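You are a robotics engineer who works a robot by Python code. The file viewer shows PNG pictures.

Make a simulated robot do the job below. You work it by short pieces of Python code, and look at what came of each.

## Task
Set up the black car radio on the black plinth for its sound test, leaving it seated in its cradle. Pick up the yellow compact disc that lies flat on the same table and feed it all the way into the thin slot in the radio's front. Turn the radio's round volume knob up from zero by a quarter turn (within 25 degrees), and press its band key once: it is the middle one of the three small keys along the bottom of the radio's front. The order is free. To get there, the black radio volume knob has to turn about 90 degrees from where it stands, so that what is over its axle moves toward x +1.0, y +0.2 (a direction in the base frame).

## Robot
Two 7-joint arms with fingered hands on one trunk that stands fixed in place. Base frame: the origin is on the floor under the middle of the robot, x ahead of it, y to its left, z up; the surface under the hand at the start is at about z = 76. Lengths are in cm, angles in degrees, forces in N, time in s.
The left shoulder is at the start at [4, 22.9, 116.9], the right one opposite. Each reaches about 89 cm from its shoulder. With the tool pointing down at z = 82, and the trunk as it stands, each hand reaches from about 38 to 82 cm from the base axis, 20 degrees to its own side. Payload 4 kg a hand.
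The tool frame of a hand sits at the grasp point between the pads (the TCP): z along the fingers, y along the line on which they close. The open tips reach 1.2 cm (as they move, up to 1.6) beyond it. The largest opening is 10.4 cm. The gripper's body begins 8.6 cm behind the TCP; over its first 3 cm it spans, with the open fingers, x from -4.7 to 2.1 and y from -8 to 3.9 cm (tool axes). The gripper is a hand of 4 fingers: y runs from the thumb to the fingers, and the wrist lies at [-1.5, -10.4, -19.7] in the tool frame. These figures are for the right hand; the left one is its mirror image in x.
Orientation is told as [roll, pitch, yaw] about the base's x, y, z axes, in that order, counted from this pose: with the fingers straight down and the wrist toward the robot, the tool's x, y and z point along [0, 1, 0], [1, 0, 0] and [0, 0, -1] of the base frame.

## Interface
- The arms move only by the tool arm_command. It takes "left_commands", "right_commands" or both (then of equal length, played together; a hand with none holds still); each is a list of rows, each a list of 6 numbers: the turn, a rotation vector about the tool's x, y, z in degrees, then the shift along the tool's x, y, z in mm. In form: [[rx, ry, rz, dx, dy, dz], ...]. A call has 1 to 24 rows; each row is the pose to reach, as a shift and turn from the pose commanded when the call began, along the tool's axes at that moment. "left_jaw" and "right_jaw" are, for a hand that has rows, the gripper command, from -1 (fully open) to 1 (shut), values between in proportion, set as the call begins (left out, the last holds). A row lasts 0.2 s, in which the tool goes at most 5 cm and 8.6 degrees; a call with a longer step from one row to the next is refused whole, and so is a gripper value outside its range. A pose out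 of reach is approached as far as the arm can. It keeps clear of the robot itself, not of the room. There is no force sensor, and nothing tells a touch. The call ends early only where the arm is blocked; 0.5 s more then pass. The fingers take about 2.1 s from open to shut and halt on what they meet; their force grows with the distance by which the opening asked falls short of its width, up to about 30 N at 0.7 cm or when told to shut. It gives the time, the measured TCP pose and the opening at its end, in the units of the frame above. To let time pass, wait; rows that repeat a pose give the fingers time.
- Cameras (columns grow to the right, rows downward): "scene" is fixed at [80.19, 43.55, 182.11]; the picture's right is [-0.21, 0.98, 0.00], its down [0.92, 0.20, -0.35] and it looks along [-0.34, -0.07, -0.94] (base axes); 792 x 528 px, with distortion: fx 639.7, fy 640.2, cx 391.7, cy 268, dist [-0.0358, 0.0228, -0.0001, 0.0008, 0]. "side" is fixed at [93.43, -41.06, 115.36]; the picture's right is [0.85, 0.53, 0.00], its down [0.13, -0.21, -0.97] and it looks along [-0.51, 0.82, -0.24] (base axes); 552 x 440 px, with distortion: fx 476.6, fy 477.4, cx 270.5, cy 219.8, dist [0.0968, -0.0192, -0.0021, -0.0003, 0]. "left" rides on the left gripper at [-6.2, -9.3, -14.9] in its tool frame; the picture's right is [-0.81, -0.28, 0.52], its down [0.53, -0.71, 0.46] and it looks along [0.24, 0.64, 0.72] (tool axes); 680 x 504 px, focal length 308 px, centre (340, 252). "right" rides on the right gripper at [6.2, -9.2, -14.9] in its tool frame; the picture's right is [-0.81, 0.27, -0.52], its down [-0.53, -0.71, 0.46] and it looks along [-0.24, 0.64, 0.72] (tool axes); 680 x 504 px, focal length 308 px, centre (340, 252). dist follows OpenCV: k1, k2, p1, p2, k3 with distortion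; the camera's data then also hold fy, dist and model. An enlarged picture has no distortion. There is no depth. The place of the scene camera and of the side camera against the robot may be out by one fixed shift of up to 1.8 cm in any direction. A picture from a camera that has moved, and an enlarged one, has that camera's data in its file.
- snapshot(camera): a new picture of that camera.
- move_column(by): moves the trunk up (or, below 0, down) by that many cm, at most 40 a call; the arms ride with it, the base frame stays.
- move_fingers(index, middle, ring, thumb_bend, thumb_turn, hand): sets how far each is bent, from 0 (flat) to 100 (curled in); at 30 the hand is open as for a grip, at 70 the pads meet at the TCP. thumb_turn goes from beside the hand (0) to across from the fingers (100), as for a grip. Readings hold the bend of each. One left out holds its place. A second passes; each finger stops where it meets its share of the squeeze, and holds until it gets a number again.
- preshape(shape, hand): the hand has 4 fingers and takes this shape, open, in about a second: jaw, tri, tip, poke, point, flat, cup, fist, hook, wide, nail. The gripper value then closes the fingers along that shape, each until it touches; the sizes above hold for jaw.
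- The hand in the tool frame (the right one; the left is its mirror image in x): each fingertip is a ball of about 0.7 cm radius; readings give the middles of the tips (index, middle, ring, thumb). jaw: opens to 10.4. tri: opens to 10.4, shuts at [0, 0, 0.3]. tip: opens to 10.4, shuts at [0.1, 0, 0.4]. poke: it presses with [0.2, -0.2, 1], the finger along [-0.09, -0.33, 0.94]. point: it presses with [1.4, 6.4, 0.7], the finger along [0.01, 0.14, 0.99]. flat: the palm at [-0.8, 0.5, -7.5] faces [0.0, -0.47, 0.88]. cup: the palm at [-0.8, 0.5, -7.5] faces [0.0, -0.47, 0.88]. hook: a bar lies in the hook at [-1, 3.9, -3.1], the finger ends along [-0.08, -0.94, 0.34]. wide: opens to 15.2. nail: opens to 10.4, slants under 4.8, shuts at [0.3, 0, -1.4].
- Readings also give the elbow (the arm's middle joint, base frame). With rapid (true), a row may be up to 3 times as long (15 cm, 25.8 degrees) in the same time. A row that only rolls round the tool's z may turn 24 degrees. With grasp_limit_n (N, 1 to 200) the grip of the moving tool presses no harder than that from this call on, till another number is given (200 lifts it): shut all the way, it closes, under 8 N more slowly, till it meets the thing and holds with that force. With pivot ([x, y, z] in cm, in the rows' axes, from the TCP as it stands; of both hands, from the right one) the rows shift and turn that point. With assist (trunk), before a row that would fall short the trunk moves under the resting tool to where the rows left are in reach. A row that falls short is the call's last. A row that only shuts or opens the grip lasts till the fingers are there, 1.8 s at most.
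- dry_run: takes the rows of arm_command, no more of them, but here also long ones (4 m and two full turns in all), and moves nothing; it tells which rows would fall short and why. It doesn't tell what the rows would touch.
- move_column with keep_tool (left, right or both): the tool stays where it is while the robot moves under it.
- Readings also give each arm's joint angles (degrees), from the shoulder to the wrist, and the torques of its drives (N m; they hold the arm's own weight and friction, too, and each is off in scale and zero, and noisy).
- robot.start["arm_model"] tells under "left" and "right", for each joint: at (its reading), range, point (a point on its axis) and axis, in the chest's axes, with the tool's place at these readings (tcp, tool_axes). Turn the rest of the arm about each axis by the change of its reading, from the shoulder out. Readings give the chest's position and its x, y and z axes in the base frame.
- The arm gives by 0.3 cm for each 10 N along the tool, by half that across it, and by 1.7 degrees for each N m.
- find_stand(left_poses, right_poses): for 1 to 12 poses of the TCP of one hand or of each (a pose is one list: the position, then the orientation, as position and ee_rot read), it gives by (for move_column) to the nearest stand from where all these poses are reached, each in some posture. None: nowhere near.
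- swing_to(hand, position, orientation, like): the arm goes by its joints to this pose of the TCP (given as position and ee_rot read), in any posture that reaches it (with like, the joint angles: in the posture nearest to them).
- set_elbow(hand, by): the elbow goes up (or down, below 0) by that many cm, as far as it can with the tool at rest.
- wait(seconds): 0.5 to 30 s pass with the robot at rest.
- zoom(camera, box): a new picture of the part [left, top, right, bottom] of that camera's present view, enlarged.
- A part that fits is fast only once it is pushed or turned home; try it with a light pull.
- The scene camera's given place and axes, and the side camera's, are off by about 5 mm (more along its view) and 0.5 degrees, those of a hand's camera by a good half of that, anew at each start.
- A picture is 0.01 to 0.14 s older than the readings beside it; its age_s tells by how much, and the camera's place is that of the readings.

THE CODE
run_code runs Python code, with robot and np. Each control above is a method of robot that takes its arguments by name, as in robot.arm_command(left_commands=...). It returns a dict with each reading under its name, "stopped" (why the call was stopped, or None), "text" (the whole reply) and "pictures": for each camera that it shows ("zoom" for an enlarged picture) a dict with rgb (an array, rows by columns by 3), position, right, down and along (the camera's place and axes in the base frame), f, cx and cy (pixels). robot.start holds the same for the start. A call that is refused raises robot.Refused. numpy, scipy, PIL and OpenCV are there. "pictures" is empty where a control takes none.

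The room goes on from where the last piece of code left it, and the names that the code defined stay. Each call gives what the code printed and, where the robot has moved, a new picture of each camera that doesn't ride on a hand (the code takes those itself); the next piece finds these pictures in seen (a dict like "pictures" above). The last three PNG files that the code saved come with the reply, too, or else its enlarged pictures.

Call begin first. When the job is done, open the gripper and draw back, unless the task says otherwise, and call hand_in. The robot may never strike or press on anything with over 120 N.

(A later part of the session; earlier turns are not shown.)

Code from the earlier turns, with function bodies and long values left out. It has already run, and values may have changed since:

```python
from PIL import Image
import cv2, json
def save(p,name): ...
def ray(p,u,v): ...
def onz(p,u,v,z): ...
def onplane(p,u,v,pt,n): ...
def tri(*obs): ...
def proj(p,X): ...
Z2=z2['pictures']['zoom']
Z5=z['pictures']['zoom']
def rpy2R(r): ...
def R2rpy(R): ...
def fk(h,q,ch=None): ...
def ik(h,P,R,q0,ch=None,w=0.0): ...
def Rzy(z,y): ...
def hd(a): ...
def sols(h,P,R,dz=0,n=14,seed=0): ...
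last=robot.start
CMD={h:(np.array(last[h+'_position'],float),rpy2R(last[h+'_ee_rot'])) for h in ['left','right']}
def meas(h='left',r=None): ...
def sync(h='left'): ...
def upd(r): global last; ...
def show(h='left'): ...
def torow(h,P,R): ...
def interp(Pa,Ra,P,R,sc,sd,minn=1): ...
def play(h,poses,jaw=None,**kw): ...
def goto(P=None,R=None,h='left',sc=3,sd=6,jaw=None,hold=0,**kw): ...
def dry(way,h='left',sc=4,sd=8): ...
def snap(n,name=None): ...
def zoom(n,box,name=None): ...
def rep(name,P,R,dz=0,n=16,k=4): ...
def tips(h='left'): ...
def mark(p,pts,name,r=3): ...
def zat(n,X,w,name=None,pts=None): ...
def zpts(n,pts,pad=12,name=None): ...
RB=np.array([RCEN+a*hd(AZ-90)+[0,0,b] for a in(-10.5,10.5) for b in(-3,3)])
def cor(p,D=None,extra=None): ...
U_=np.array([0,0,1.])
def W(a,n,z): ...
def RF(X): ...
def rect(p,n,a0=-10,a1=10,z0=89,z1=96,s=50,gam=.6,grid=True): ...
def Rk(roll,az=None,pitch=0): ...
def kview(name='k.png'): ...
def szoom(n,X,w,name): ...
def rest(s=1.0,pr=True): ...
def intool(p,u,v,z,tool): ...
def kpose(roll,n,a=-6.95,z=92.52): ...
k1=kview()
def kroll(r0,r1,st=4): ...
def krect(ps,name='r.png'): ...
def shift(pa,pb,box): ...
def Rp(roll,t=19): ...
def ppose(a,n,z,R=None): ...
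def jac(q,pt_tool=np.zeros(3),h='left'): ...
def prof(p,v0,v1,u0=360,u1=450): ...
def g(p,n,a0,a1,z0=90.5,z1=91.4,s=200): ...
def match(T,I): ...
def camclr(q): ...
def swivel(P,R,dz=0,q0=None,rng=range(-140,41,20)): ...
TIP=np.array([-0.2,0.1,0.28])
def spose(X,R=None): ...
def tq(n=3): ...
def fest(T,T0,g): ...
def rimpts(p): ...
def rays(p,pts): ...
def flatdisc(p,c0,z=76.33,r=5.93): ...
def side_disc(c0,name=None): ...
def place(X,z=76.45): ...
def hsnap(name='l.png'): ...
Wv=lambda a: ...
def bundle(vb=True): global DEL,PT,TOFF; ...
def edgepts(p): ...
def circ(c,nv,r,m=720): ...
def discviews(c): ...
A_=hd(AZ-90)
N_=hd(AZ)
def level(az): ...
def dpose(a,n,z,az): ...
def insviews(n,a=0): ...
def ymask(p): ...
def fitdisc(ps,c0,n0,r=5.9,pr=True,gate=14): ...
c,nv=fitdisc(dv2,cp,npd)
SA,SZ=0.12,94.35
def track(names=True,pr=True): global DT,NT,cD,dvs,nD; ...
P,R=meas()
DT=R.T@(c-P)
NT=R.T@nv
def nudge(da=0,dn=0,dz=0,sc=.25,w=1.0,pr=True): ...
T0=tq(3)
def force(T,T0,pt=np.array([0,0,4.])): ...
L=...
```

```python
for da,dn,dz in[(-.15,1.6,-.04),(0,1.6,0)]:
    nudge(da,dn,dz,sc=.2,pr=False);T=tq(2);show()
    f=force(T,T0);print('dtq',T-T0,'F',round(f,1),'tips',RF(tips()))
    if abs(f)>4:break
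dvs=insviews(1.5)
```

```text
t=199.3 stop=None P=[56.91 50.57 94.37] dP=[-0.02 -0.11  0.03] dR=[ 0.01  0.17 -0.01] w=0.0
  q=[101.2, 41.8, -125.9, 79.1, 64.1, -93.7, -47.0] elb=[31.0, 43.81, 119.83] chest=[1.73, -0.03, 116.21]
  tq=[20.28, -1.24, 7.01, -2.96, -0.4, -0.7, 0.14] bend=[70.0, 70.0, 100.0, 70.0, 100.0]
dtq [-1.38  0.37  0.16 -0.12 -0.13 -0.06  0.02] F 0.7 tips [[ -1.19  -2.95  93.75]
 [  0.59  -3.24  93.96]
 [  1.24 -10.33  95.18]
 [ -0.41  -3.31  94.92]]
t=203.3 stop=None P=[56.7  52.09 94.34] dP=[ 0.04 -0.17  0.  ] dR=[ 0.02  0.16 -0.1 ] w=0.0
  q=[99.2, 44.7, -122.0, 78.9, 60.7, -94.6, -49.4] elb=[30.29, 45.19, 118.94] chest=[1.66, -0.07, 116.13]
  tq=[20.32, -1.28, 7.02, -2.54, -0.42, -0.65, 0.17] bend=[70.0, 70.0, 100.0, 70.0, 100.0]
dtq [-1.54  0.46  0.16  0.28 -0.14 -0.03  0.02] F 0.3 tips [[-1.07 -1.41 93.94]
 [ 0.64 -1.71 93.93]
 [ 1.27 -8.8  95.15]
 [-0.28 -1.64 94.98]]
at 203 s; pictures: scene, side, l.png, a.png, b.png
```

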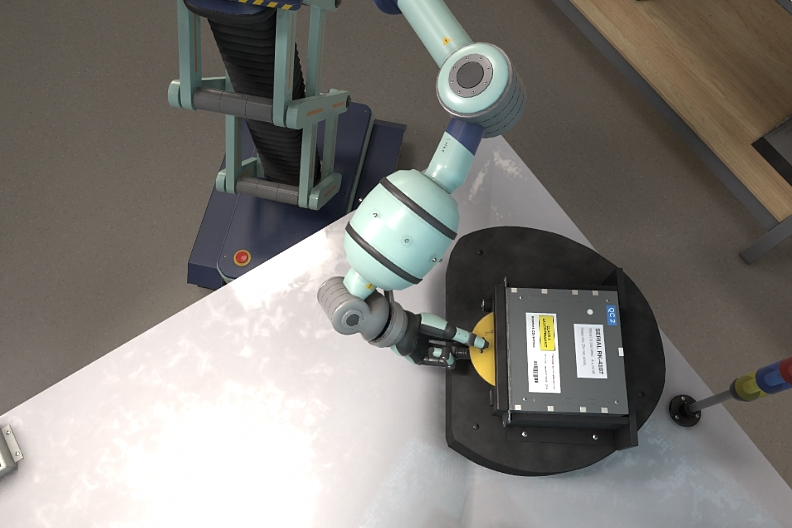

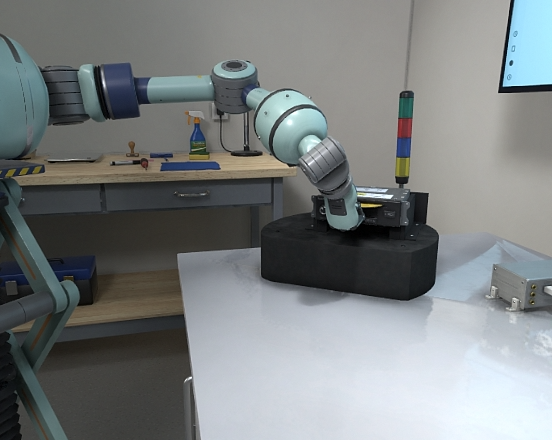

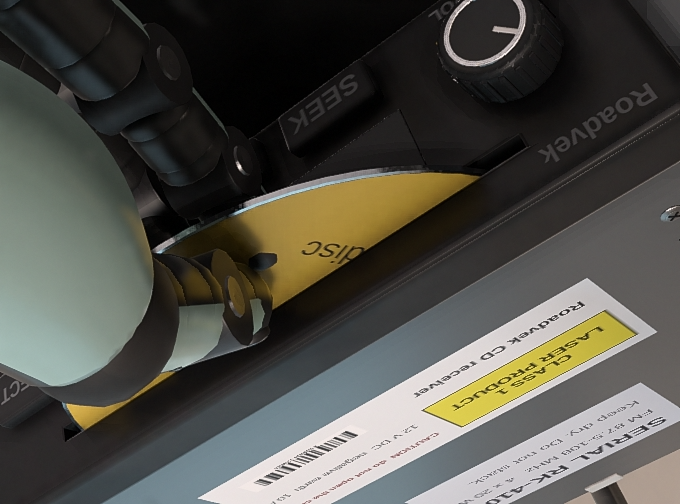

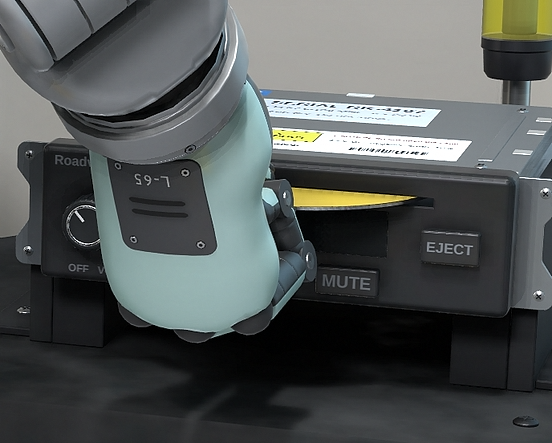

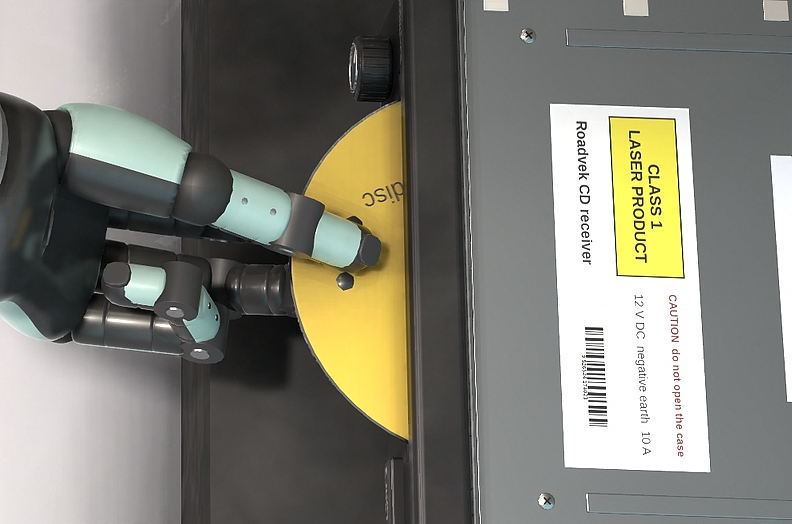

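```python
goto(jaw=0.6,hold=6);rest(1.5);print(RF(tips()))
szoom('scene',W(0,0,94),150,'a.png')
P,R=CMD['left'];goto(P-5*N_,sc=.7);rest(1.5)
szoom('scene',W(0,0,94),150,'b.png');z=zpts('left',RB,name='l.png')
```

```text
t=207.3 stop=None P=[56.69 52.14 94.33] dP=[ 0.03 -0.12 -0.01] dR=[ 0.02  0.16 -0.1 ] w=2.13
  q=[99.2, 44.7, -122.0, 78.9, 60.7, -94.6, -49.4] elb=[30.29, 45.19, 118.94] chest=[1.65, -0.05, 116.13]
  tq=[20.11, -2.15, 7.26, -2.42, -0.3, -0.54, 0.17] bend=[62.0, 62.0, 95.0, 61.0, 100.0]
[[-1.08 -1.47 92.61]
 [ 0.6  -1.72 92.69]
 [ 1.41 -7.61 95.55]
 [-0.34 -1.51 96.12]]
t=210.9 stop=None P=[57.47 47.31 94.3 ] dP=[-0.04 -0.02 -0.04] dR=[ 0.02  0.16 -0.1 ] w=2.13
  q=[99.1, 39.3, -121.6, 78.9, 63.8, -97.6, -45.6] elb=[32.19, 42.46, 118.89] chest=[1.58, 0.09, 115.87]
  tq=[21.07, -1.67, 7.5, -2.27, -0.28, -0.56, 0.17] bend=[62.0, 62.0, 95.0, 61.0, 100.0]
at 211 s; pictures: scene, side, a.png, b.png, l.png
```

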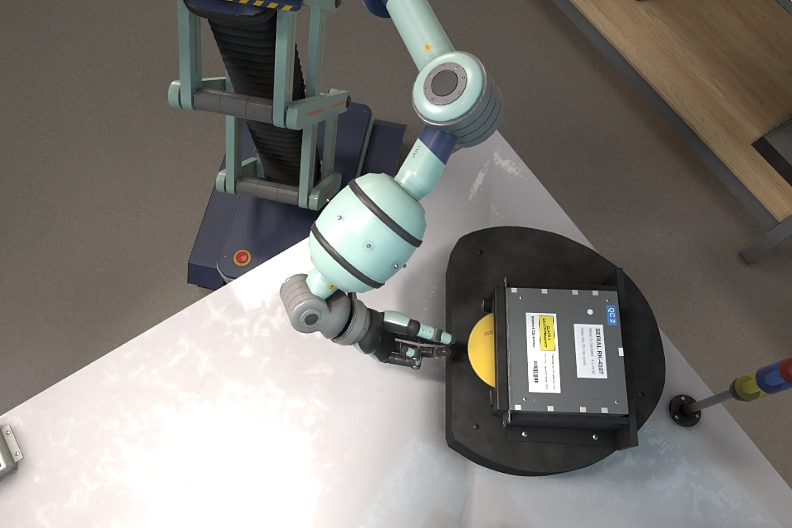

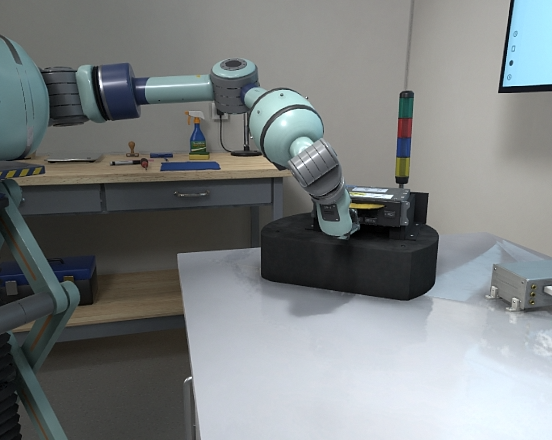

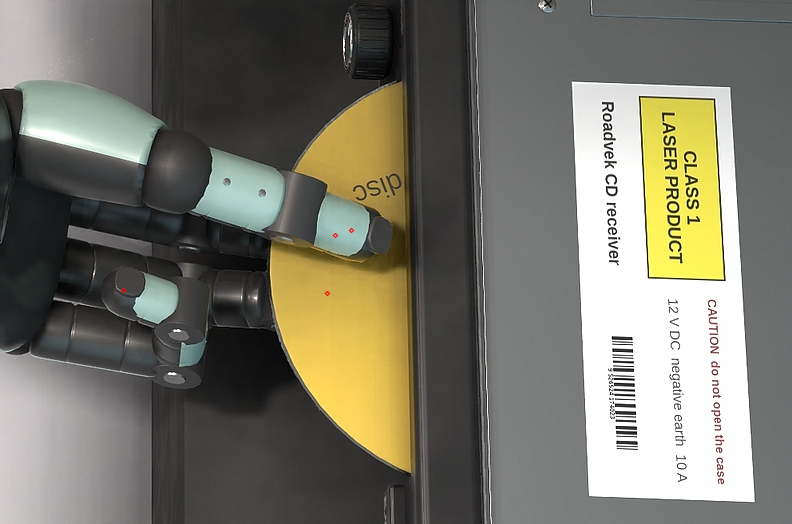

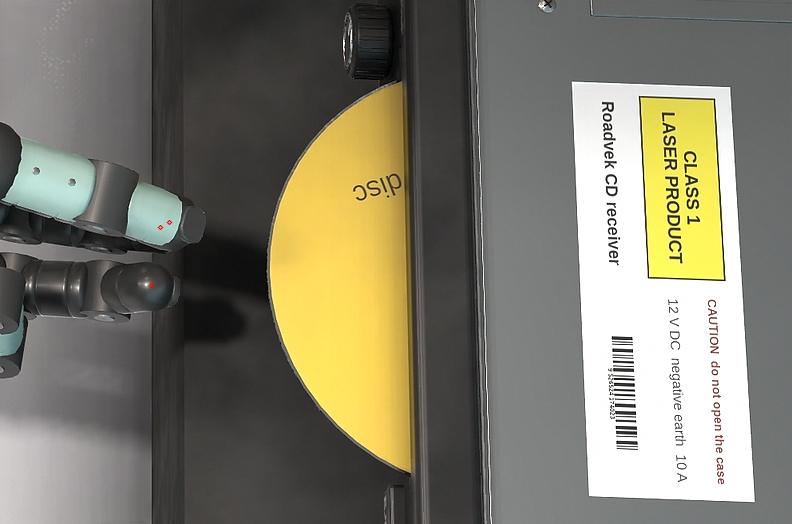

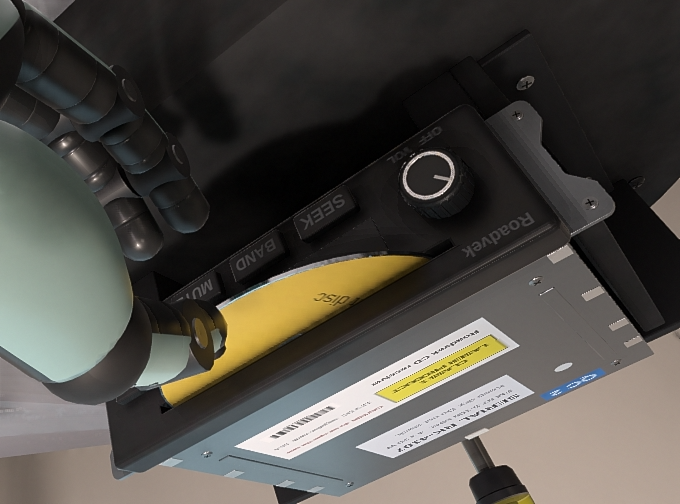

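```python
P,R=CMD['left'];goto(P-4*N_,sc=1.5)
upd(robot.preshape(shape='poke',hand='left'))
RPK=Rp(35)
def ppose(a,n,z):return W(a,n,z)-RPK@TIP,RPK
dry([ppose(.12,-9,94.18),ppose(.12,0,94.18)])
goto(*ppose(.12,-9,94.18),sc=1.5);goto(*ppose(.12,-4.7,94.18),sc=.8);rest(1.5)
print(last['left_fingertips'],RF(tips()))
def pviews(n):
    a=szoom('scene',W(0,n,94),110,'a.png')
    b=zpts('left',[W(x,m,94+y) for x in(-4,4) for y in(-1.5,1.5) for m in(n-1,0.5)],name=None)
    q=dict(b);q['rgb']=(255*(np.asarray(b['rgb'])/255.)**.6).astype('uint8');mark(cor(q),tips()[:1],'l.png')
    c=szoom('side',W(0,n,94),90,'b.png');return a,b,c
pv=pviews(-3)
```

```text
every row is in reach
left fingertips at the last pose, as now bent (base frame): [[57.3, 54.2, 93.8], [56.6, 49.6, 96.2], [57.1, 49.3, 97.8], [56.0, 49.9, 94.2]]
t=219.2 stop=None P=[57.62 49.12 94.42] dP=[ 0.05 -0.08 -0.03] dR=[0.05 0.05 0.08] w=0.03
  q=[99.9, 58.4, -121.2, 105.9, 26.5, -83.7, 2.3] elb=[24.2, 50.9, 118.25] chest=[1.6, 0.09, 116.25]
  tq=[16.92, -2.33, 8.26, -0.96, -0.53, -0.33, 0.19] bend=[71.0, 93.0, 95.0, 100.0, 100.0]
[[-0.3, -0.14, 0.27], [0.87, -0.45, -4.73], [2.56, -0.68, -5.64], [-0.62, -0.35, -4.07]] [[ -0.09  -4.72  94.2 ]
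 [ -0.98  -9.35  96.26]
 [ -0.43 -10.13  97.93]
 [ -1.59  -8.75  94.86]]
at 219 s; pictures: scene, side, a.png, l.png, b.png
```

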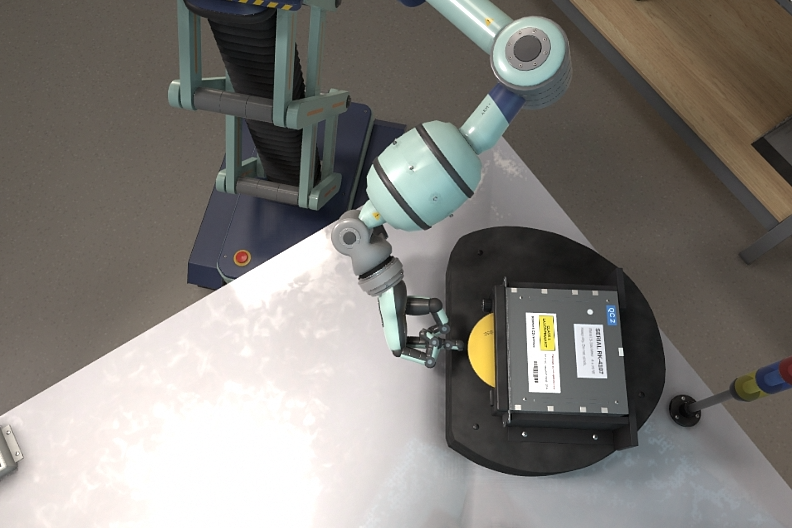

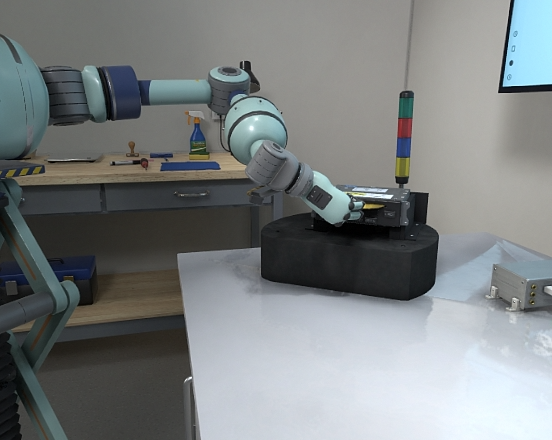

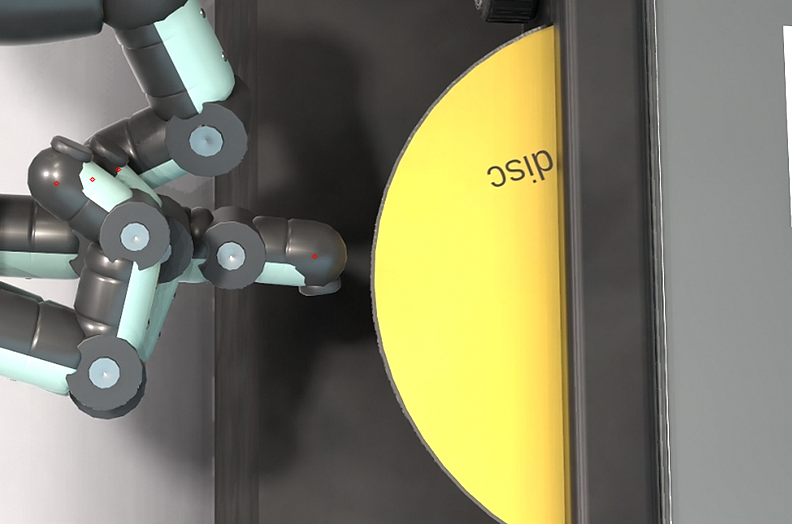

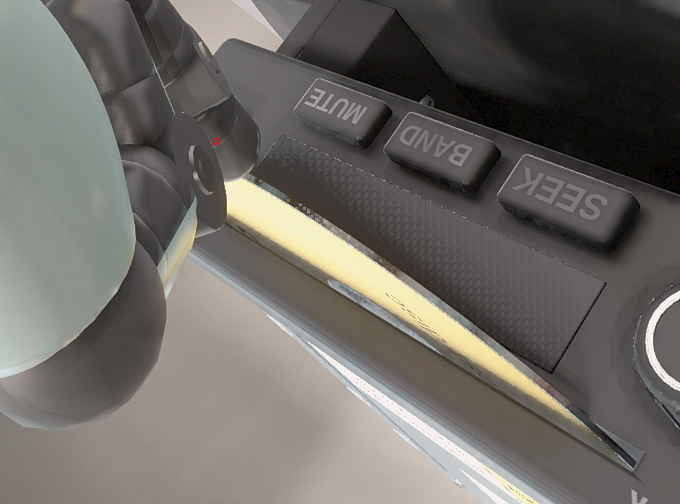

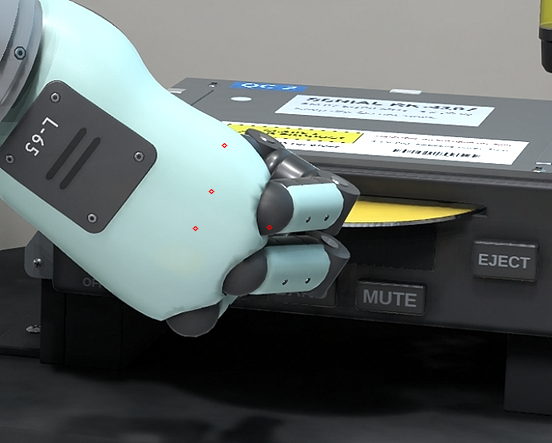

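```python
X,e=tri((cor(pv[0]),314,252),(cor(pv[1]),224,145));print('ball',RF(X),e)
cD,nD=fitdisc(pv,W(0.25,2.55,94.27),U_);print('rear rim top',RF(cD-6*(N_-nD*(nD@N_))))
nudge(0.33,0.2,np.clip(94.18-X[2],-.2,.2),sc=.2);T0=tq(3)
for dn in[1.3,1.2,1.0]:
    nudge(0,dn,0,sc=.2,pr=False);T=tq(2)
    f=force(T,T0,TIP);print('dtq',T-T0,'F',round(f,1),'tip',RF(tips()[0]))
    if abs(f)>4:break
pv=pviews(-1)
```

```text
ball [-0.21 -4.67 94.17] [0.05, 0.05]
disc (a,n,z) [ 0.34  2.39 94.53] slope along a 1.08 deg, along n 2.21 deg inl 0.65 647
rear rim top [ 0.34 -3.6  94.3 ]
t=220.9 stop=None P=[57.9  49.45 94.27] dP=[ 0.04 -0.   -0.19] dR=[0.05 0.05 0.08] w=0.03
  q=[99.8, 58.4, -121.1, 105.1, 26.6, -83.0, 1.8] elb=[24.2, 50.9, 118.25] chest=[1.6, 0.09, 116.25]
  tq=[16.94, -1.97, 8.49, -1.08, -0.56, -0.41, 0.2] bend=[71.0, 93.0, 95.0, 100.0, 100.0]
dtq [-0.38  0.69 -0.18 -0.38 -0.02 -0.24  0.01] F 1.3 tip [ 0.44 -3.18 94.09]
dtq [-0.7   0.44 -0.14 -0.14 -0.04 -0.2  -0.01] F 1.0 tip [ 0.52 -2.02 94.28]
dtq [-1.    0.52 -0.45 -0.27  0.07 -0.14 -0.02] F 0.9 tip [ 0.45 -1.16 94.06]
at 233 s; pictures: scene, side, a.png, l.png, b.png
```

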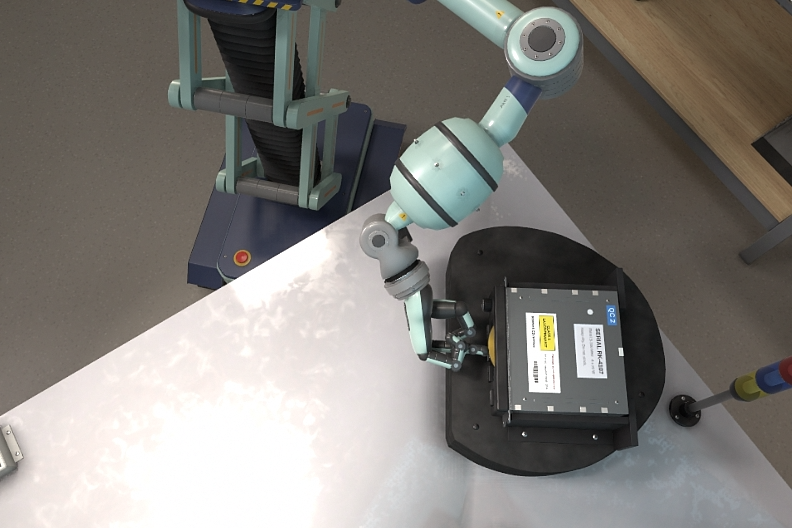

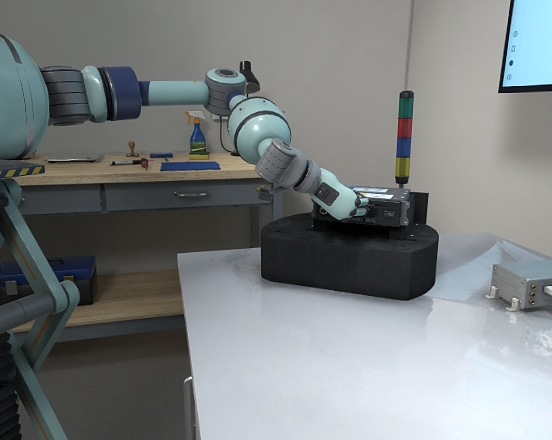

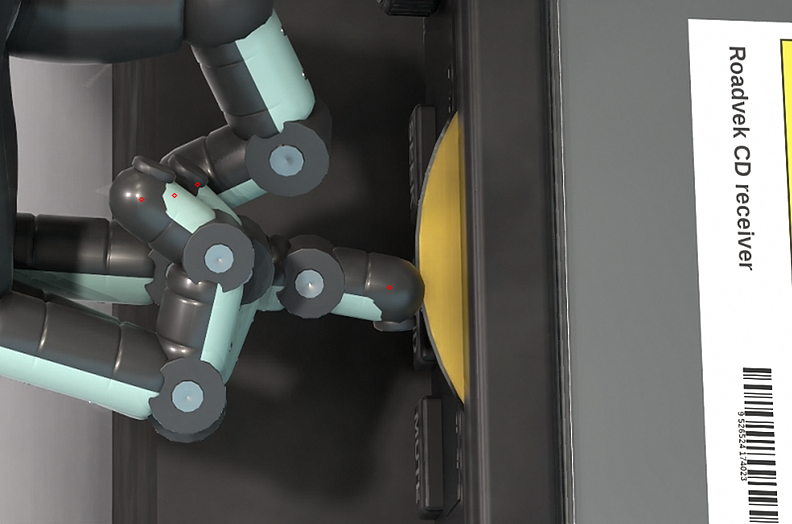

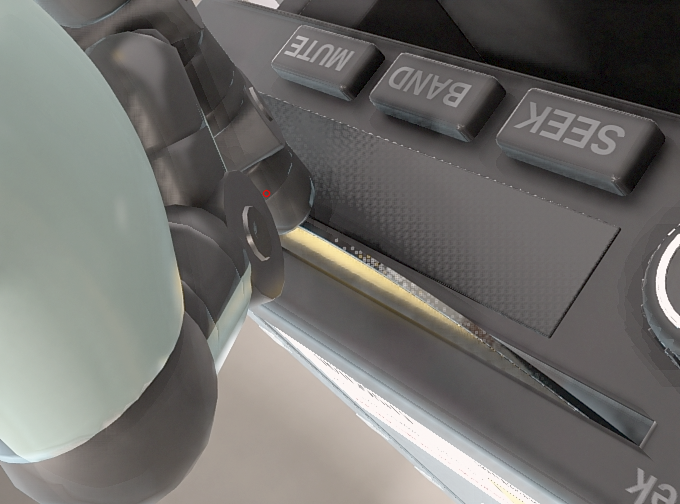

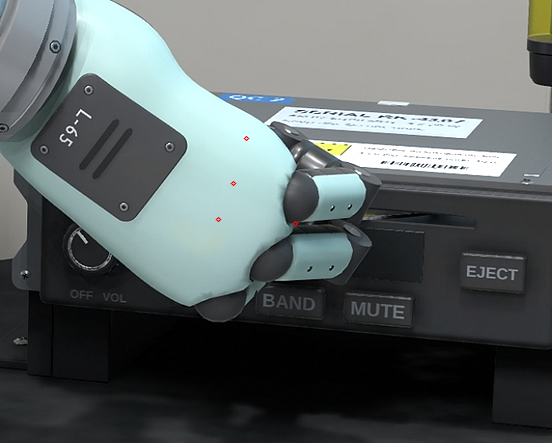

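```python
for dn,dz in[(.55,.12),(.25,0),(.15,0),(.12,0),(.12,0),(.1,0)]:
    nudge(0,dn,dz,sc=.1,pr=False,w=.5);T=tq(2)
    f=force(T,T0,TIP);print('dtq',T-T0,'F',round(f,1),'tip',RF(tips()[0]),last['left_fingertips'][0])
    if abs(f)>4:break
szoom('scene',W(0,0,94),80,'p.png')
P,R=CMD['left'];goto(P-4*N_,sc=.6);rest(2)
a=szoom('scene',W(0,0,94),110,'a.png')
b=zpts('left',[W(x,.3,94+y) for x in(-7,6) for y in(-1.5,1.5)],name=None)
Image.fromarray((255*(np.asarray(b['rgb'])/255.)**.6).astype('uint8')).save('l.png')
```

```text
dtq [-0.99  0.44 -0.26 -0.42 -0.02 -0.23 -0.01] F 1.3 tip [ 0.82 -0.44 94.15] [-0.16, 0.48, 0.43]
dtq [-1.11  0.75 -0.19 -0.6  -0.05 -0.28 -0.06] F 1.7 tip [ 0.69 -0.38 94.28] [-0.17, 0.28, 0.35]
dtq [-1.17  1.54 -0.5  -1.13 -0.07 -0.71 -0.04] F 3.9 tip [ 0.68 -0.13 94.21] [-0.17, 0.28, 0.35]
dtq [-1.06  1.65 -0.38 -1.26 -0.1  -0.64 -0.04] F 3.7 tip [ 0.64 -0.07 94.23] [-0.17, 0.28, 0.35]
dtq [-1.38  1.69 -0.56 -1.19 -0.01 -0.52 -0.04] F 3.2 tip [ 0.71  0.04 94.21] [-0.17, 0.28, 0.35]
dtq [-1.21  1.57 -0.67 -1.31 -0.04 -0.68 -0.04] F 3.9 tip [ 0.63  0.16 94.25] [-0.2, 0.31, 0.4]
t=251.2 stop=None P=[57.67 50.13 94.49] dP=[-0.06 -0.1  -0.09] dR=[0.05 0.05 0.08] w=0.03
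  q=[98.1, 59.5, -119.5, 104.8, 25.4, -82.5, 1.1] elb=[24.01, 51.15, 118.18] chest=[1.57, -0.04, 116.8]
  tq=[16.94, -1.89, 8.53, -0.73, -0.53, -0.34, 0.22] bend=[71.0, 93.0, 95.0, 100.0, 100.0]
at 251 s; pictures: scene, side, p.png, a.png, l.png
```

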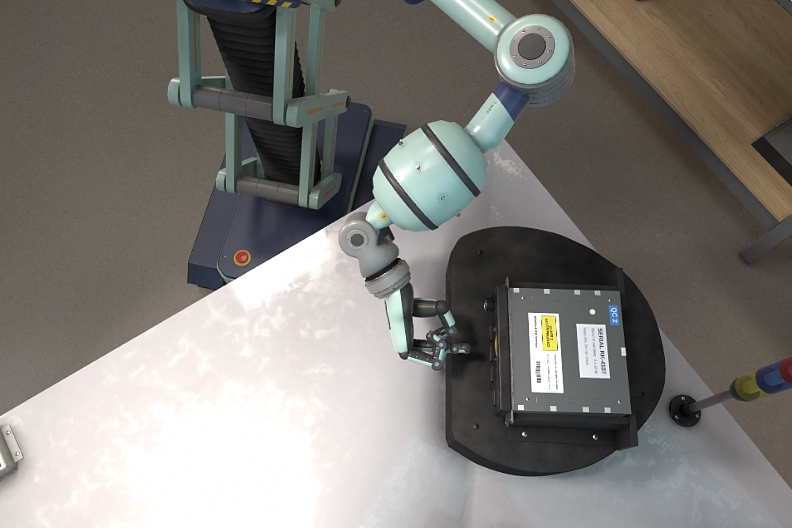

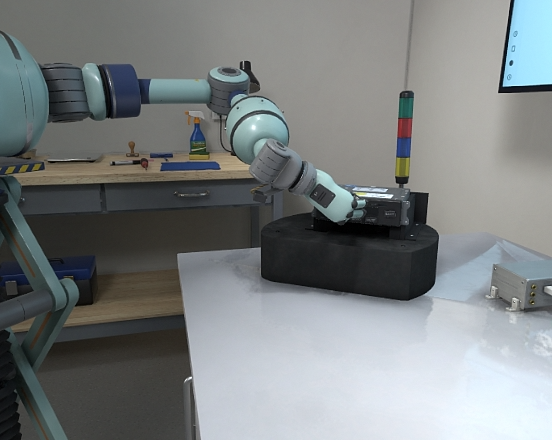

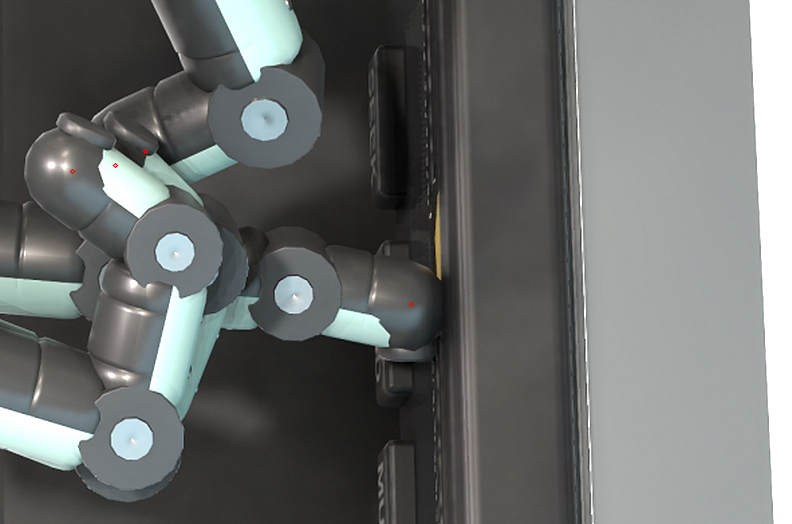

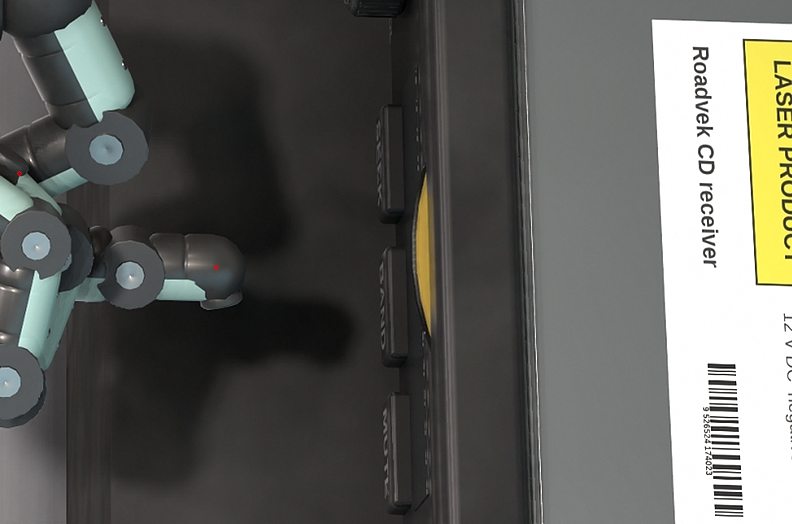

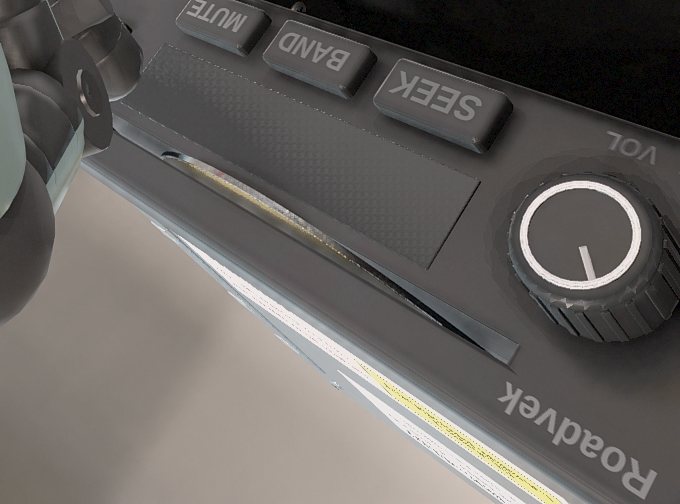

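```python
Z2c=zoom('scene',[440,250,680,470],'a.png');Z2c['cam']='scene'
for bx in[(280,80,420,220),(280,250,420,390),(420,100,540,220)]:print(shift(Z2,Z2c,bx))
print('px per cm',Z2c['f']/((W(0,8,95)-cor(Z2c)['position'])@Z2c['along']))
r1=zoom('scene',[590,375,670,455]);r2=zoom('scene',[585,255,665,335])
f=lambda p:(255*(np.asarray(p['rgb'])/255.)**.6).astype('uint8')
Image.fromarray(np.hstack([f(r1),f(r2)])).save('b.png')
r3=zoom('side',[370,175,450,250]);Image.fromarray(f(r3)).save('c.png')
```

```text
((5.033483985747438, 1.613235001822062), 0.8801479473894025)
((7.006406217989834, 1.9580545966244642), 0.7830089488883077)
((4.76901128170757, -0.09881325998403412), 0.9166926552189721)
px per cm 16.65971455068892
at 251 s; pictures: a.png, b.png, c.png
```

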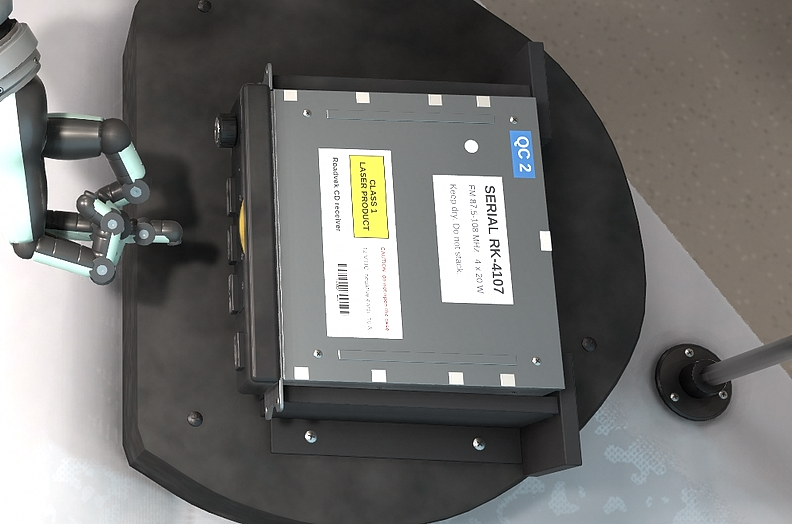

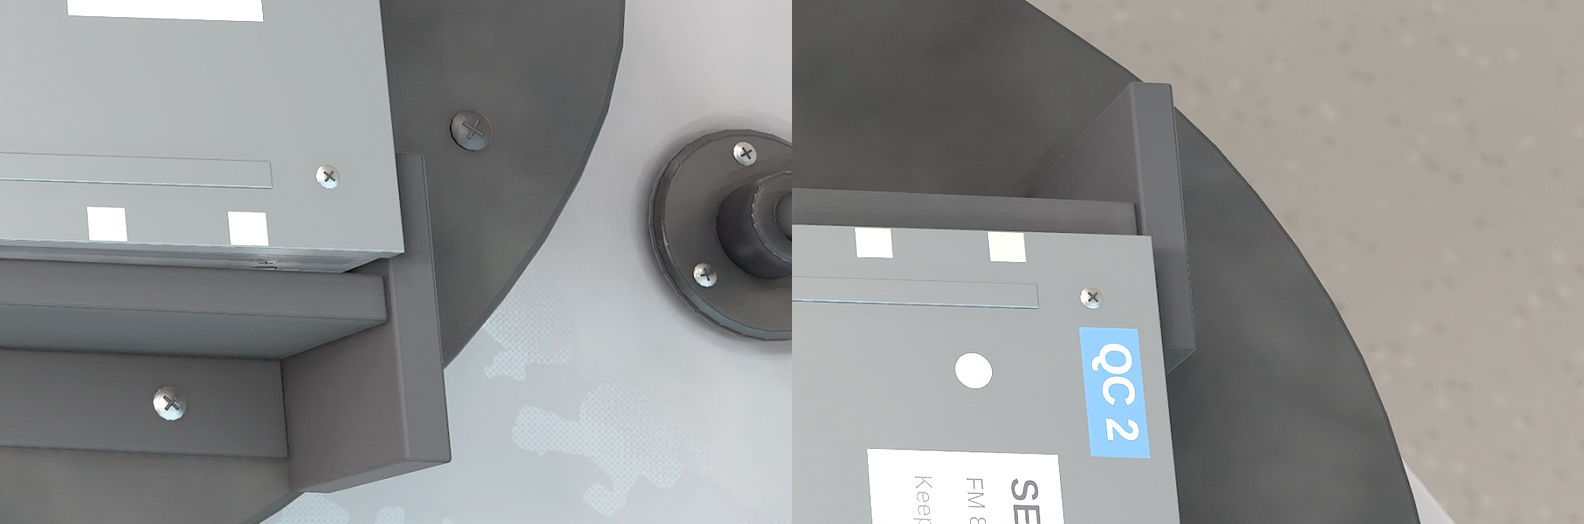

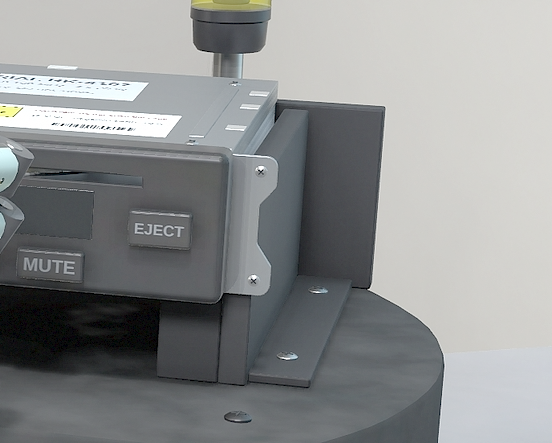

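```python
def discrim(name=None):
    p=szoom('scene',W(0.2,0.6,94.2),60,None)
    if name:Image.fromarray((255*(np.asarray(p['rgb'])/255.)**.7).astype('uint8')).save(name)
    return p
d0=discrim('a.png')
print(RF(tips()[0]),last['left_fingertips'][0])
t=RF(tips()[0]);nudge(0.2-t[0],-1.0-t[1],94.24-t[2],sc=.4);T0=tq(3);print(RF(tips()[0]))
for dn in[.55,.2,.15,.15,.12,.12,.1,.1,.1]:
    nudge(0,dn,0,sc=.1,pr=False,w=.5);T=tq(2)
    f=force(T,T0,TIP);print('F',round(f,1),'tip',RF(tips()[0]),last['left_fingertips'][0])
    if abs(f)>7.5:break
d1=discrim('b.png')
P,R=CMD['left'];goto(P-3*N_,sc=.5);rest(2)
d2=discrim('c.png')
```

```text
[ 0.23 -3.69 94.14] [-0.35, -0.01, 0.36]
t=254.1 stop=None P=[57.32 52.92 94.6 ] dP=[ 0.07  0.05 -0.08] dR=[0.05 0.05 0.08] w=0.03
  q=[98.4, 63.0, -119.4, 104.2, 24.3, -79.4, -1.2] elb=[22.0, 52.42, 117.78] chest=[1.57, -0.04, 116.8]
  tq=[15.7, -2.19, 8.65, -0.61, -0.57, -0.31, 0.21] bend=[71.0, 93.0, 95.0, 100.0, 100.0]
[ 0.34 -0.87 94.25]
F -0.0 tip [ 0.26 -0.23 94.37] [-0.35, -0.01, 0.36]
F -0.1 tip [ 0.24 -0.27 94.45] [-0.35, -0.01, 0.36]
F 0.5 tip [ 0.29 -0.13 94.41] [-0.22, 0.05, 0.29]
F 1.1 tip [ 0.24 -0.07 94.48] [-0.21, -0.02, 0.27]
F 2.7 tip [ 0.51  0.01 94.34] [-0.16, 0.21, 0.42]
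F 5.2 tip [ 0.29  0.08 94.46] [-0.26, 0.09, 0.33]
F 6.4 tip [ 0.24  0.1  94.59] [-0.2, -0.04, 0.3]
F 8.7 tip [-0.04  0.14 94.67] [-0.28, -0.44, 0.05]
t=278.1 stop=None P=[57.47 51.31 94.67] dP=[-0.03 -0.07 -0.01] dR=[0.07 0.15 0.08] w=0.03
  q=[97.2, 61.4, -118.0, 104.7, 24.6, -81.5, -0.5] elb=[22.96, 51.9, 117.58] chest=[1.55, -0.1, 116.68]
  tq=[16.26, -1.96, 8.62, -0.74, -0.53, -0.36, 0.22] bend=[71.0, 93.0, 95.0, 100.0, 100.0]
at 278 s; pictures: scene, side, a.png, b.png, c.png
```

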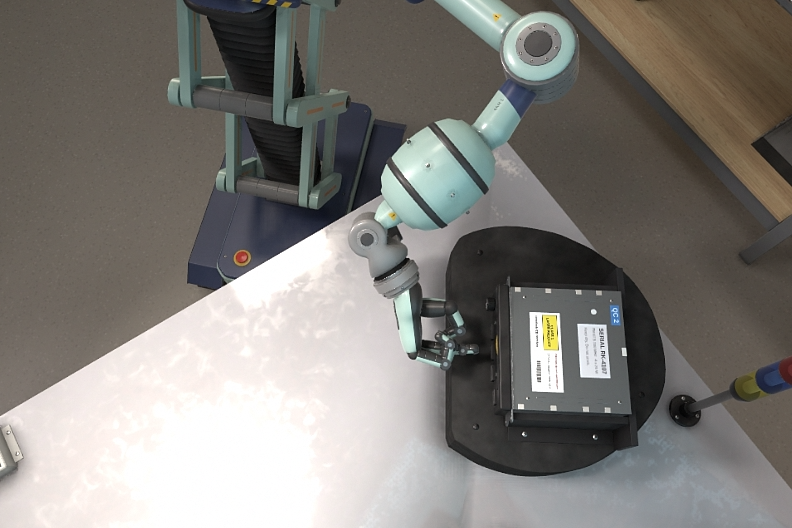

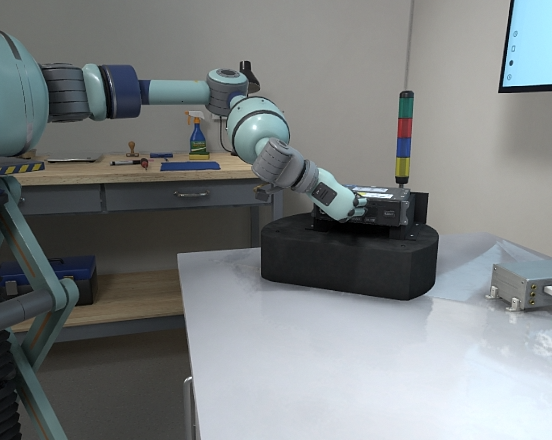

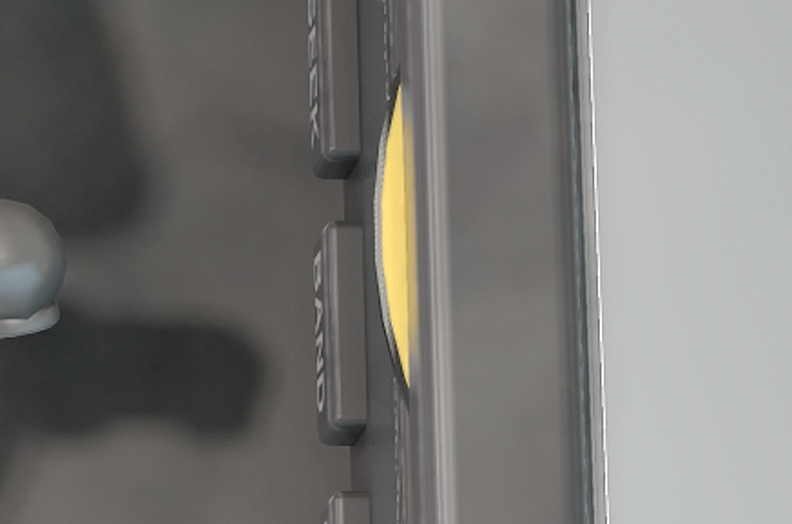

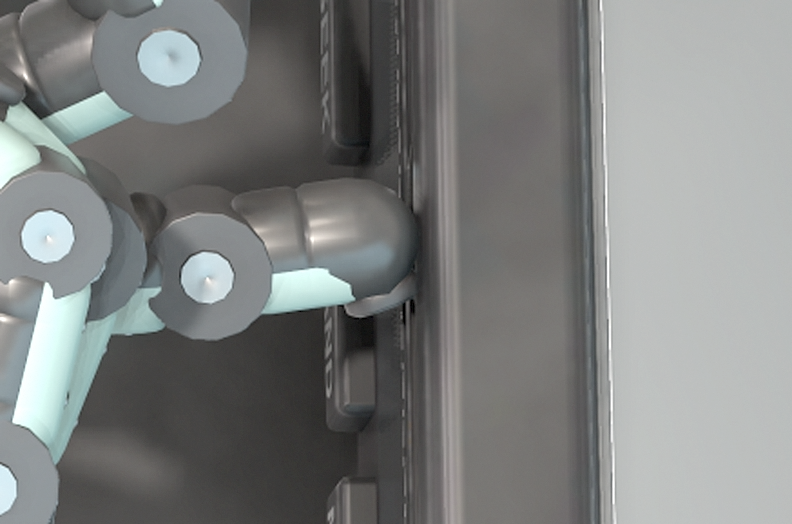

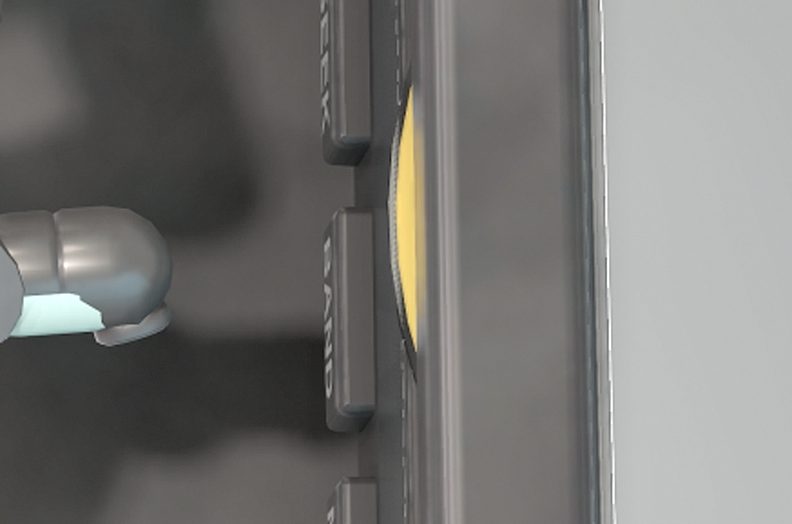

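```python
rest(6,False);d3=discrim()
def crop(p):return cv2.resize((255*(np.asarray(p['rgb'])[40:440,350:470]/255.)**.55).astype('uint8'),None,fx=2.2,fy=2.2,interpolation=cv2.INTER_CUBIC)
Image.fromarray(np.hstack([crop(p) for p in(d0,d1,d2,d3)])).save('c.png')
for p in(d0,d1,d2,d3):
    m=ymask(p)[:,340:440];r=np.where(m.any(1))[0];print(len(r),m.sum(1).max(),m.sum())
b=zpts('left',[W(x,.8,94.2+y) for x in(-6.5,3) for y in(-1,1)],pad=4,name=None)
Image.fromarray((255*(np.asarray(b['rgb'])/255.)**.55).astype('uint8')).save('l.png')
```

```text
301 35 7411
0 0 0
264 30 5306
264 30 5314
at 284 s; pictures: scene, side, c.png, l.png
```

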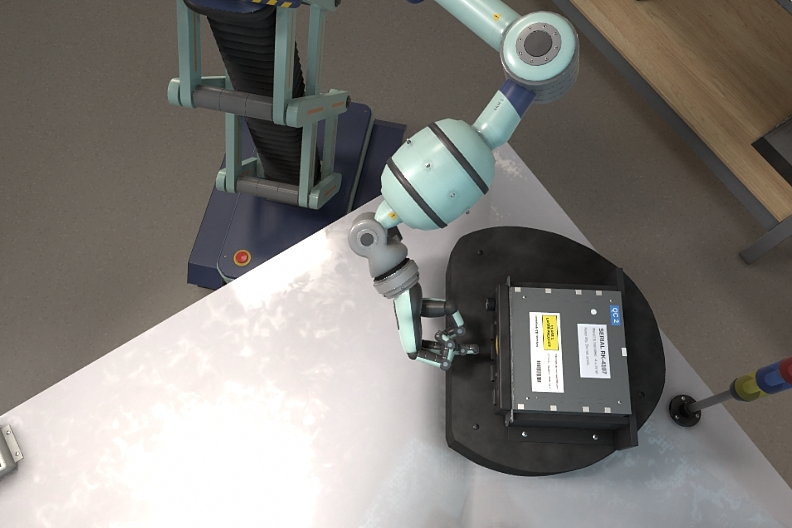

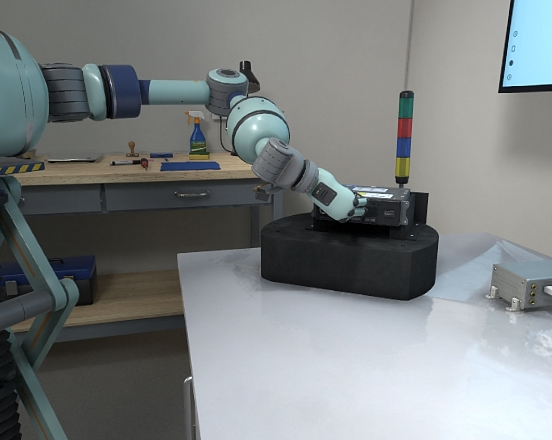

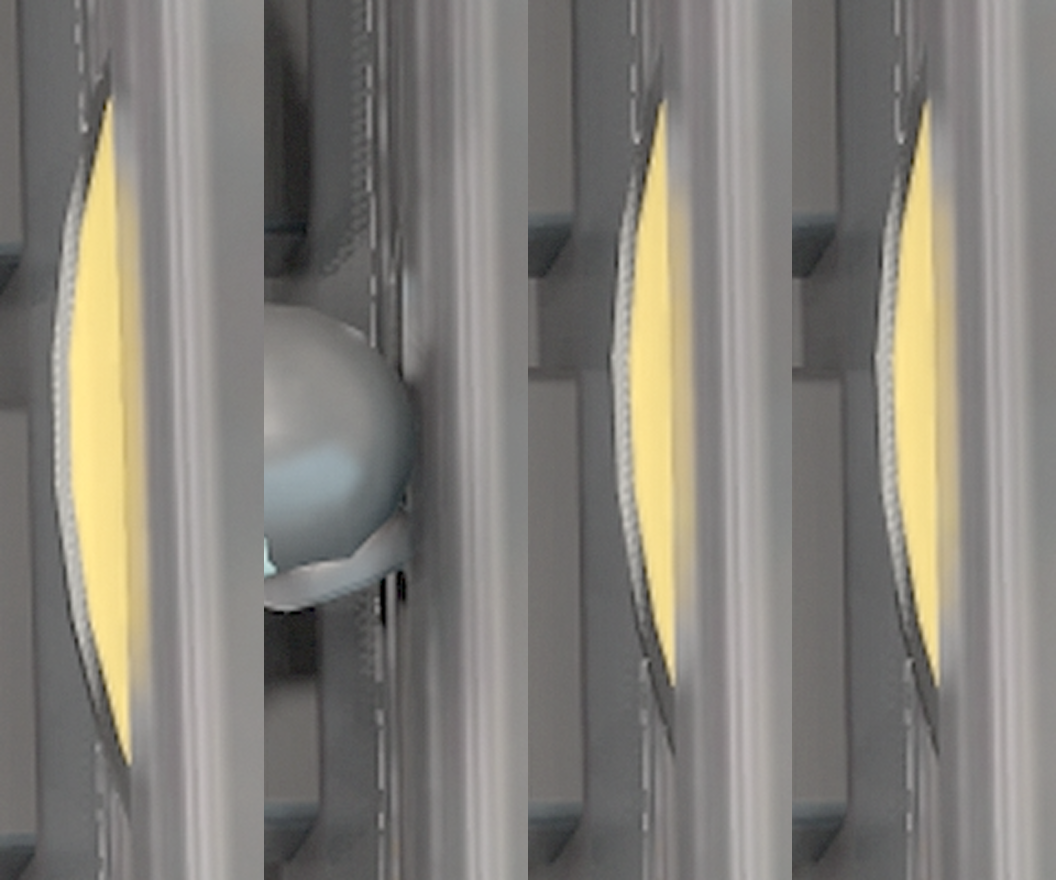

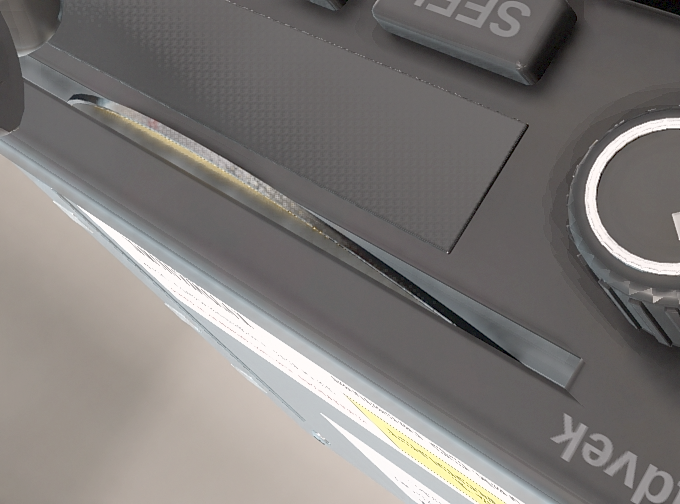

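```python
P,R=CMD['left'];goto(P-8*N_+[0,0,1],sc=1.5)
goto([58,34,101],Rk(45,92,12),sc=2);upd(robot.preshape(shape='jaw',hand='left'));goto(jaw=-1,hold=4,grasp_limit_n=200);rest()
vf=zpts('left',RB,name=None)
def pointer(p,n,a0,z0=92.56):
    s=150;im=rect(p,n,a0-1.3,a0+1.3,z0-1.3,z0+1.3,s=s,gam=1,grid=False);g=cv2.cvtColor(im,cv2.COLOR_RGB2GRAY).astype('float32')
    best=None;t=np.linspace(0,2*np.pi,90,endpoint=False)
    for cx in range(140,251,3):
        for cy in range(140,251,3):
            v=np.median(g[(cy+.79*s*np.sin(t)).astype(int).clip(0,g.shape[0]-1),(cx+.79*s*np.cos(t)).astype(int).clip(0,g.shape[1]-1)])
            if best is None or v>best[0]:best=(v,cx,cy)
    _,cx,cy=best;yy,xx=np.mgrid[:g.shape[0],:g.shape[1]];m=(np.hypot(xx-cx,yy-cy)<.62*s)&(g>(best[0]+np.median(g))/2)
    X=np.stack([xx[m],-yy[m]],1).astype(float);d=np.linalg.svd(X-X.mean(0))[2][0];d*=np.sign(d@(X.mean(0)-[cx,-cy]))
    return np.degrees(np.arctan2(d[1],d[0]))%360,im
a0,i0=pointer(k1,-.95,-7.0);a1,i1=pointer(vf,-.55,-6.95);print('pointer before',a0,'after',a1,'turn',a0-a1)
Image.fromarray(np.hstack([i0,i1])).save('k.png')
t=dry([([52,24,112],Rk(30,70,45))])
if 'every row' in t: goto([52,24,112],Rk(30,70,45),sc=3)
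rest()
Zf=zoom('side',[305,180,405,250]);Zs=zoom('scene',[440,250,680,470],'b.png')
Image.fromarray(np.hstack([np.asarray(Z5['rgb']),np.asarray(Zf['rgb'])]).astype('uint8')).save('a.png')
for bx in[(160,210,420,280),(420,180,520,250),(40,110,140,145)]:print(shift(Z5,Zf,bx))
```

```text
t=290.9 stop=None P=[ 58.03  33.96 100.94] dP=[ 0.03 -0.04 -0.06] dR=[-0.36 -0.1   0.17] w=9.71
  q=[101.1, 37.0, -109.4, 99.2, 49.9, -104.8, -1.3] elb=[33.0, 41.25, 121.24] chest=[1.6, 0.09, 116.68]
  tq=[20.32, -1.15, 8.4, -1.38, -0.46, -0.43, 0.2] bend=[32.0, 30.0, 30.0, 34.0, 97.0]
pointer before 219.23442287809473 after 131.0981640016605 turn 88.13625887643423
every row is in reach
left fingertips at the last pose, as now bent (base frame): [[55.5, 20.5, 109.4], [56.9, 21.0, 110.3], [57.9, 21.4, 111.6], [48.0, 27.8, 114.0]]
t=295.4 stop=None P=[ 52.11  23.94 112.05] dP=[ 0.11 -0.06  0.05] dR=[ 0.   -0.01  0.11] w=9.76
  q=[108.8, 48.8, -86.2, 119.9, 70.0, -95.2, 5.3] elb=[27.37, 46.92, 125.25] chest=[1.53, -0.04, 116.92]
  tq=[16.43, -2.48, 8.68, -2.45, -0.36, 0.12, 0.27] bend=[31.0, 30.0, 30.0, 34.0, 97.0]
((2.2799880228082543, -2.702625268469319), 0.85873553389875)
((1.7586087369185535, -2.793241197199002), 0.8757269692420959)
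((3.0975740214139336, -1.9715928491598902), 0.8659015544255575)
at 296 s; pictures: scene, side, k.png, b.png, a.png
```

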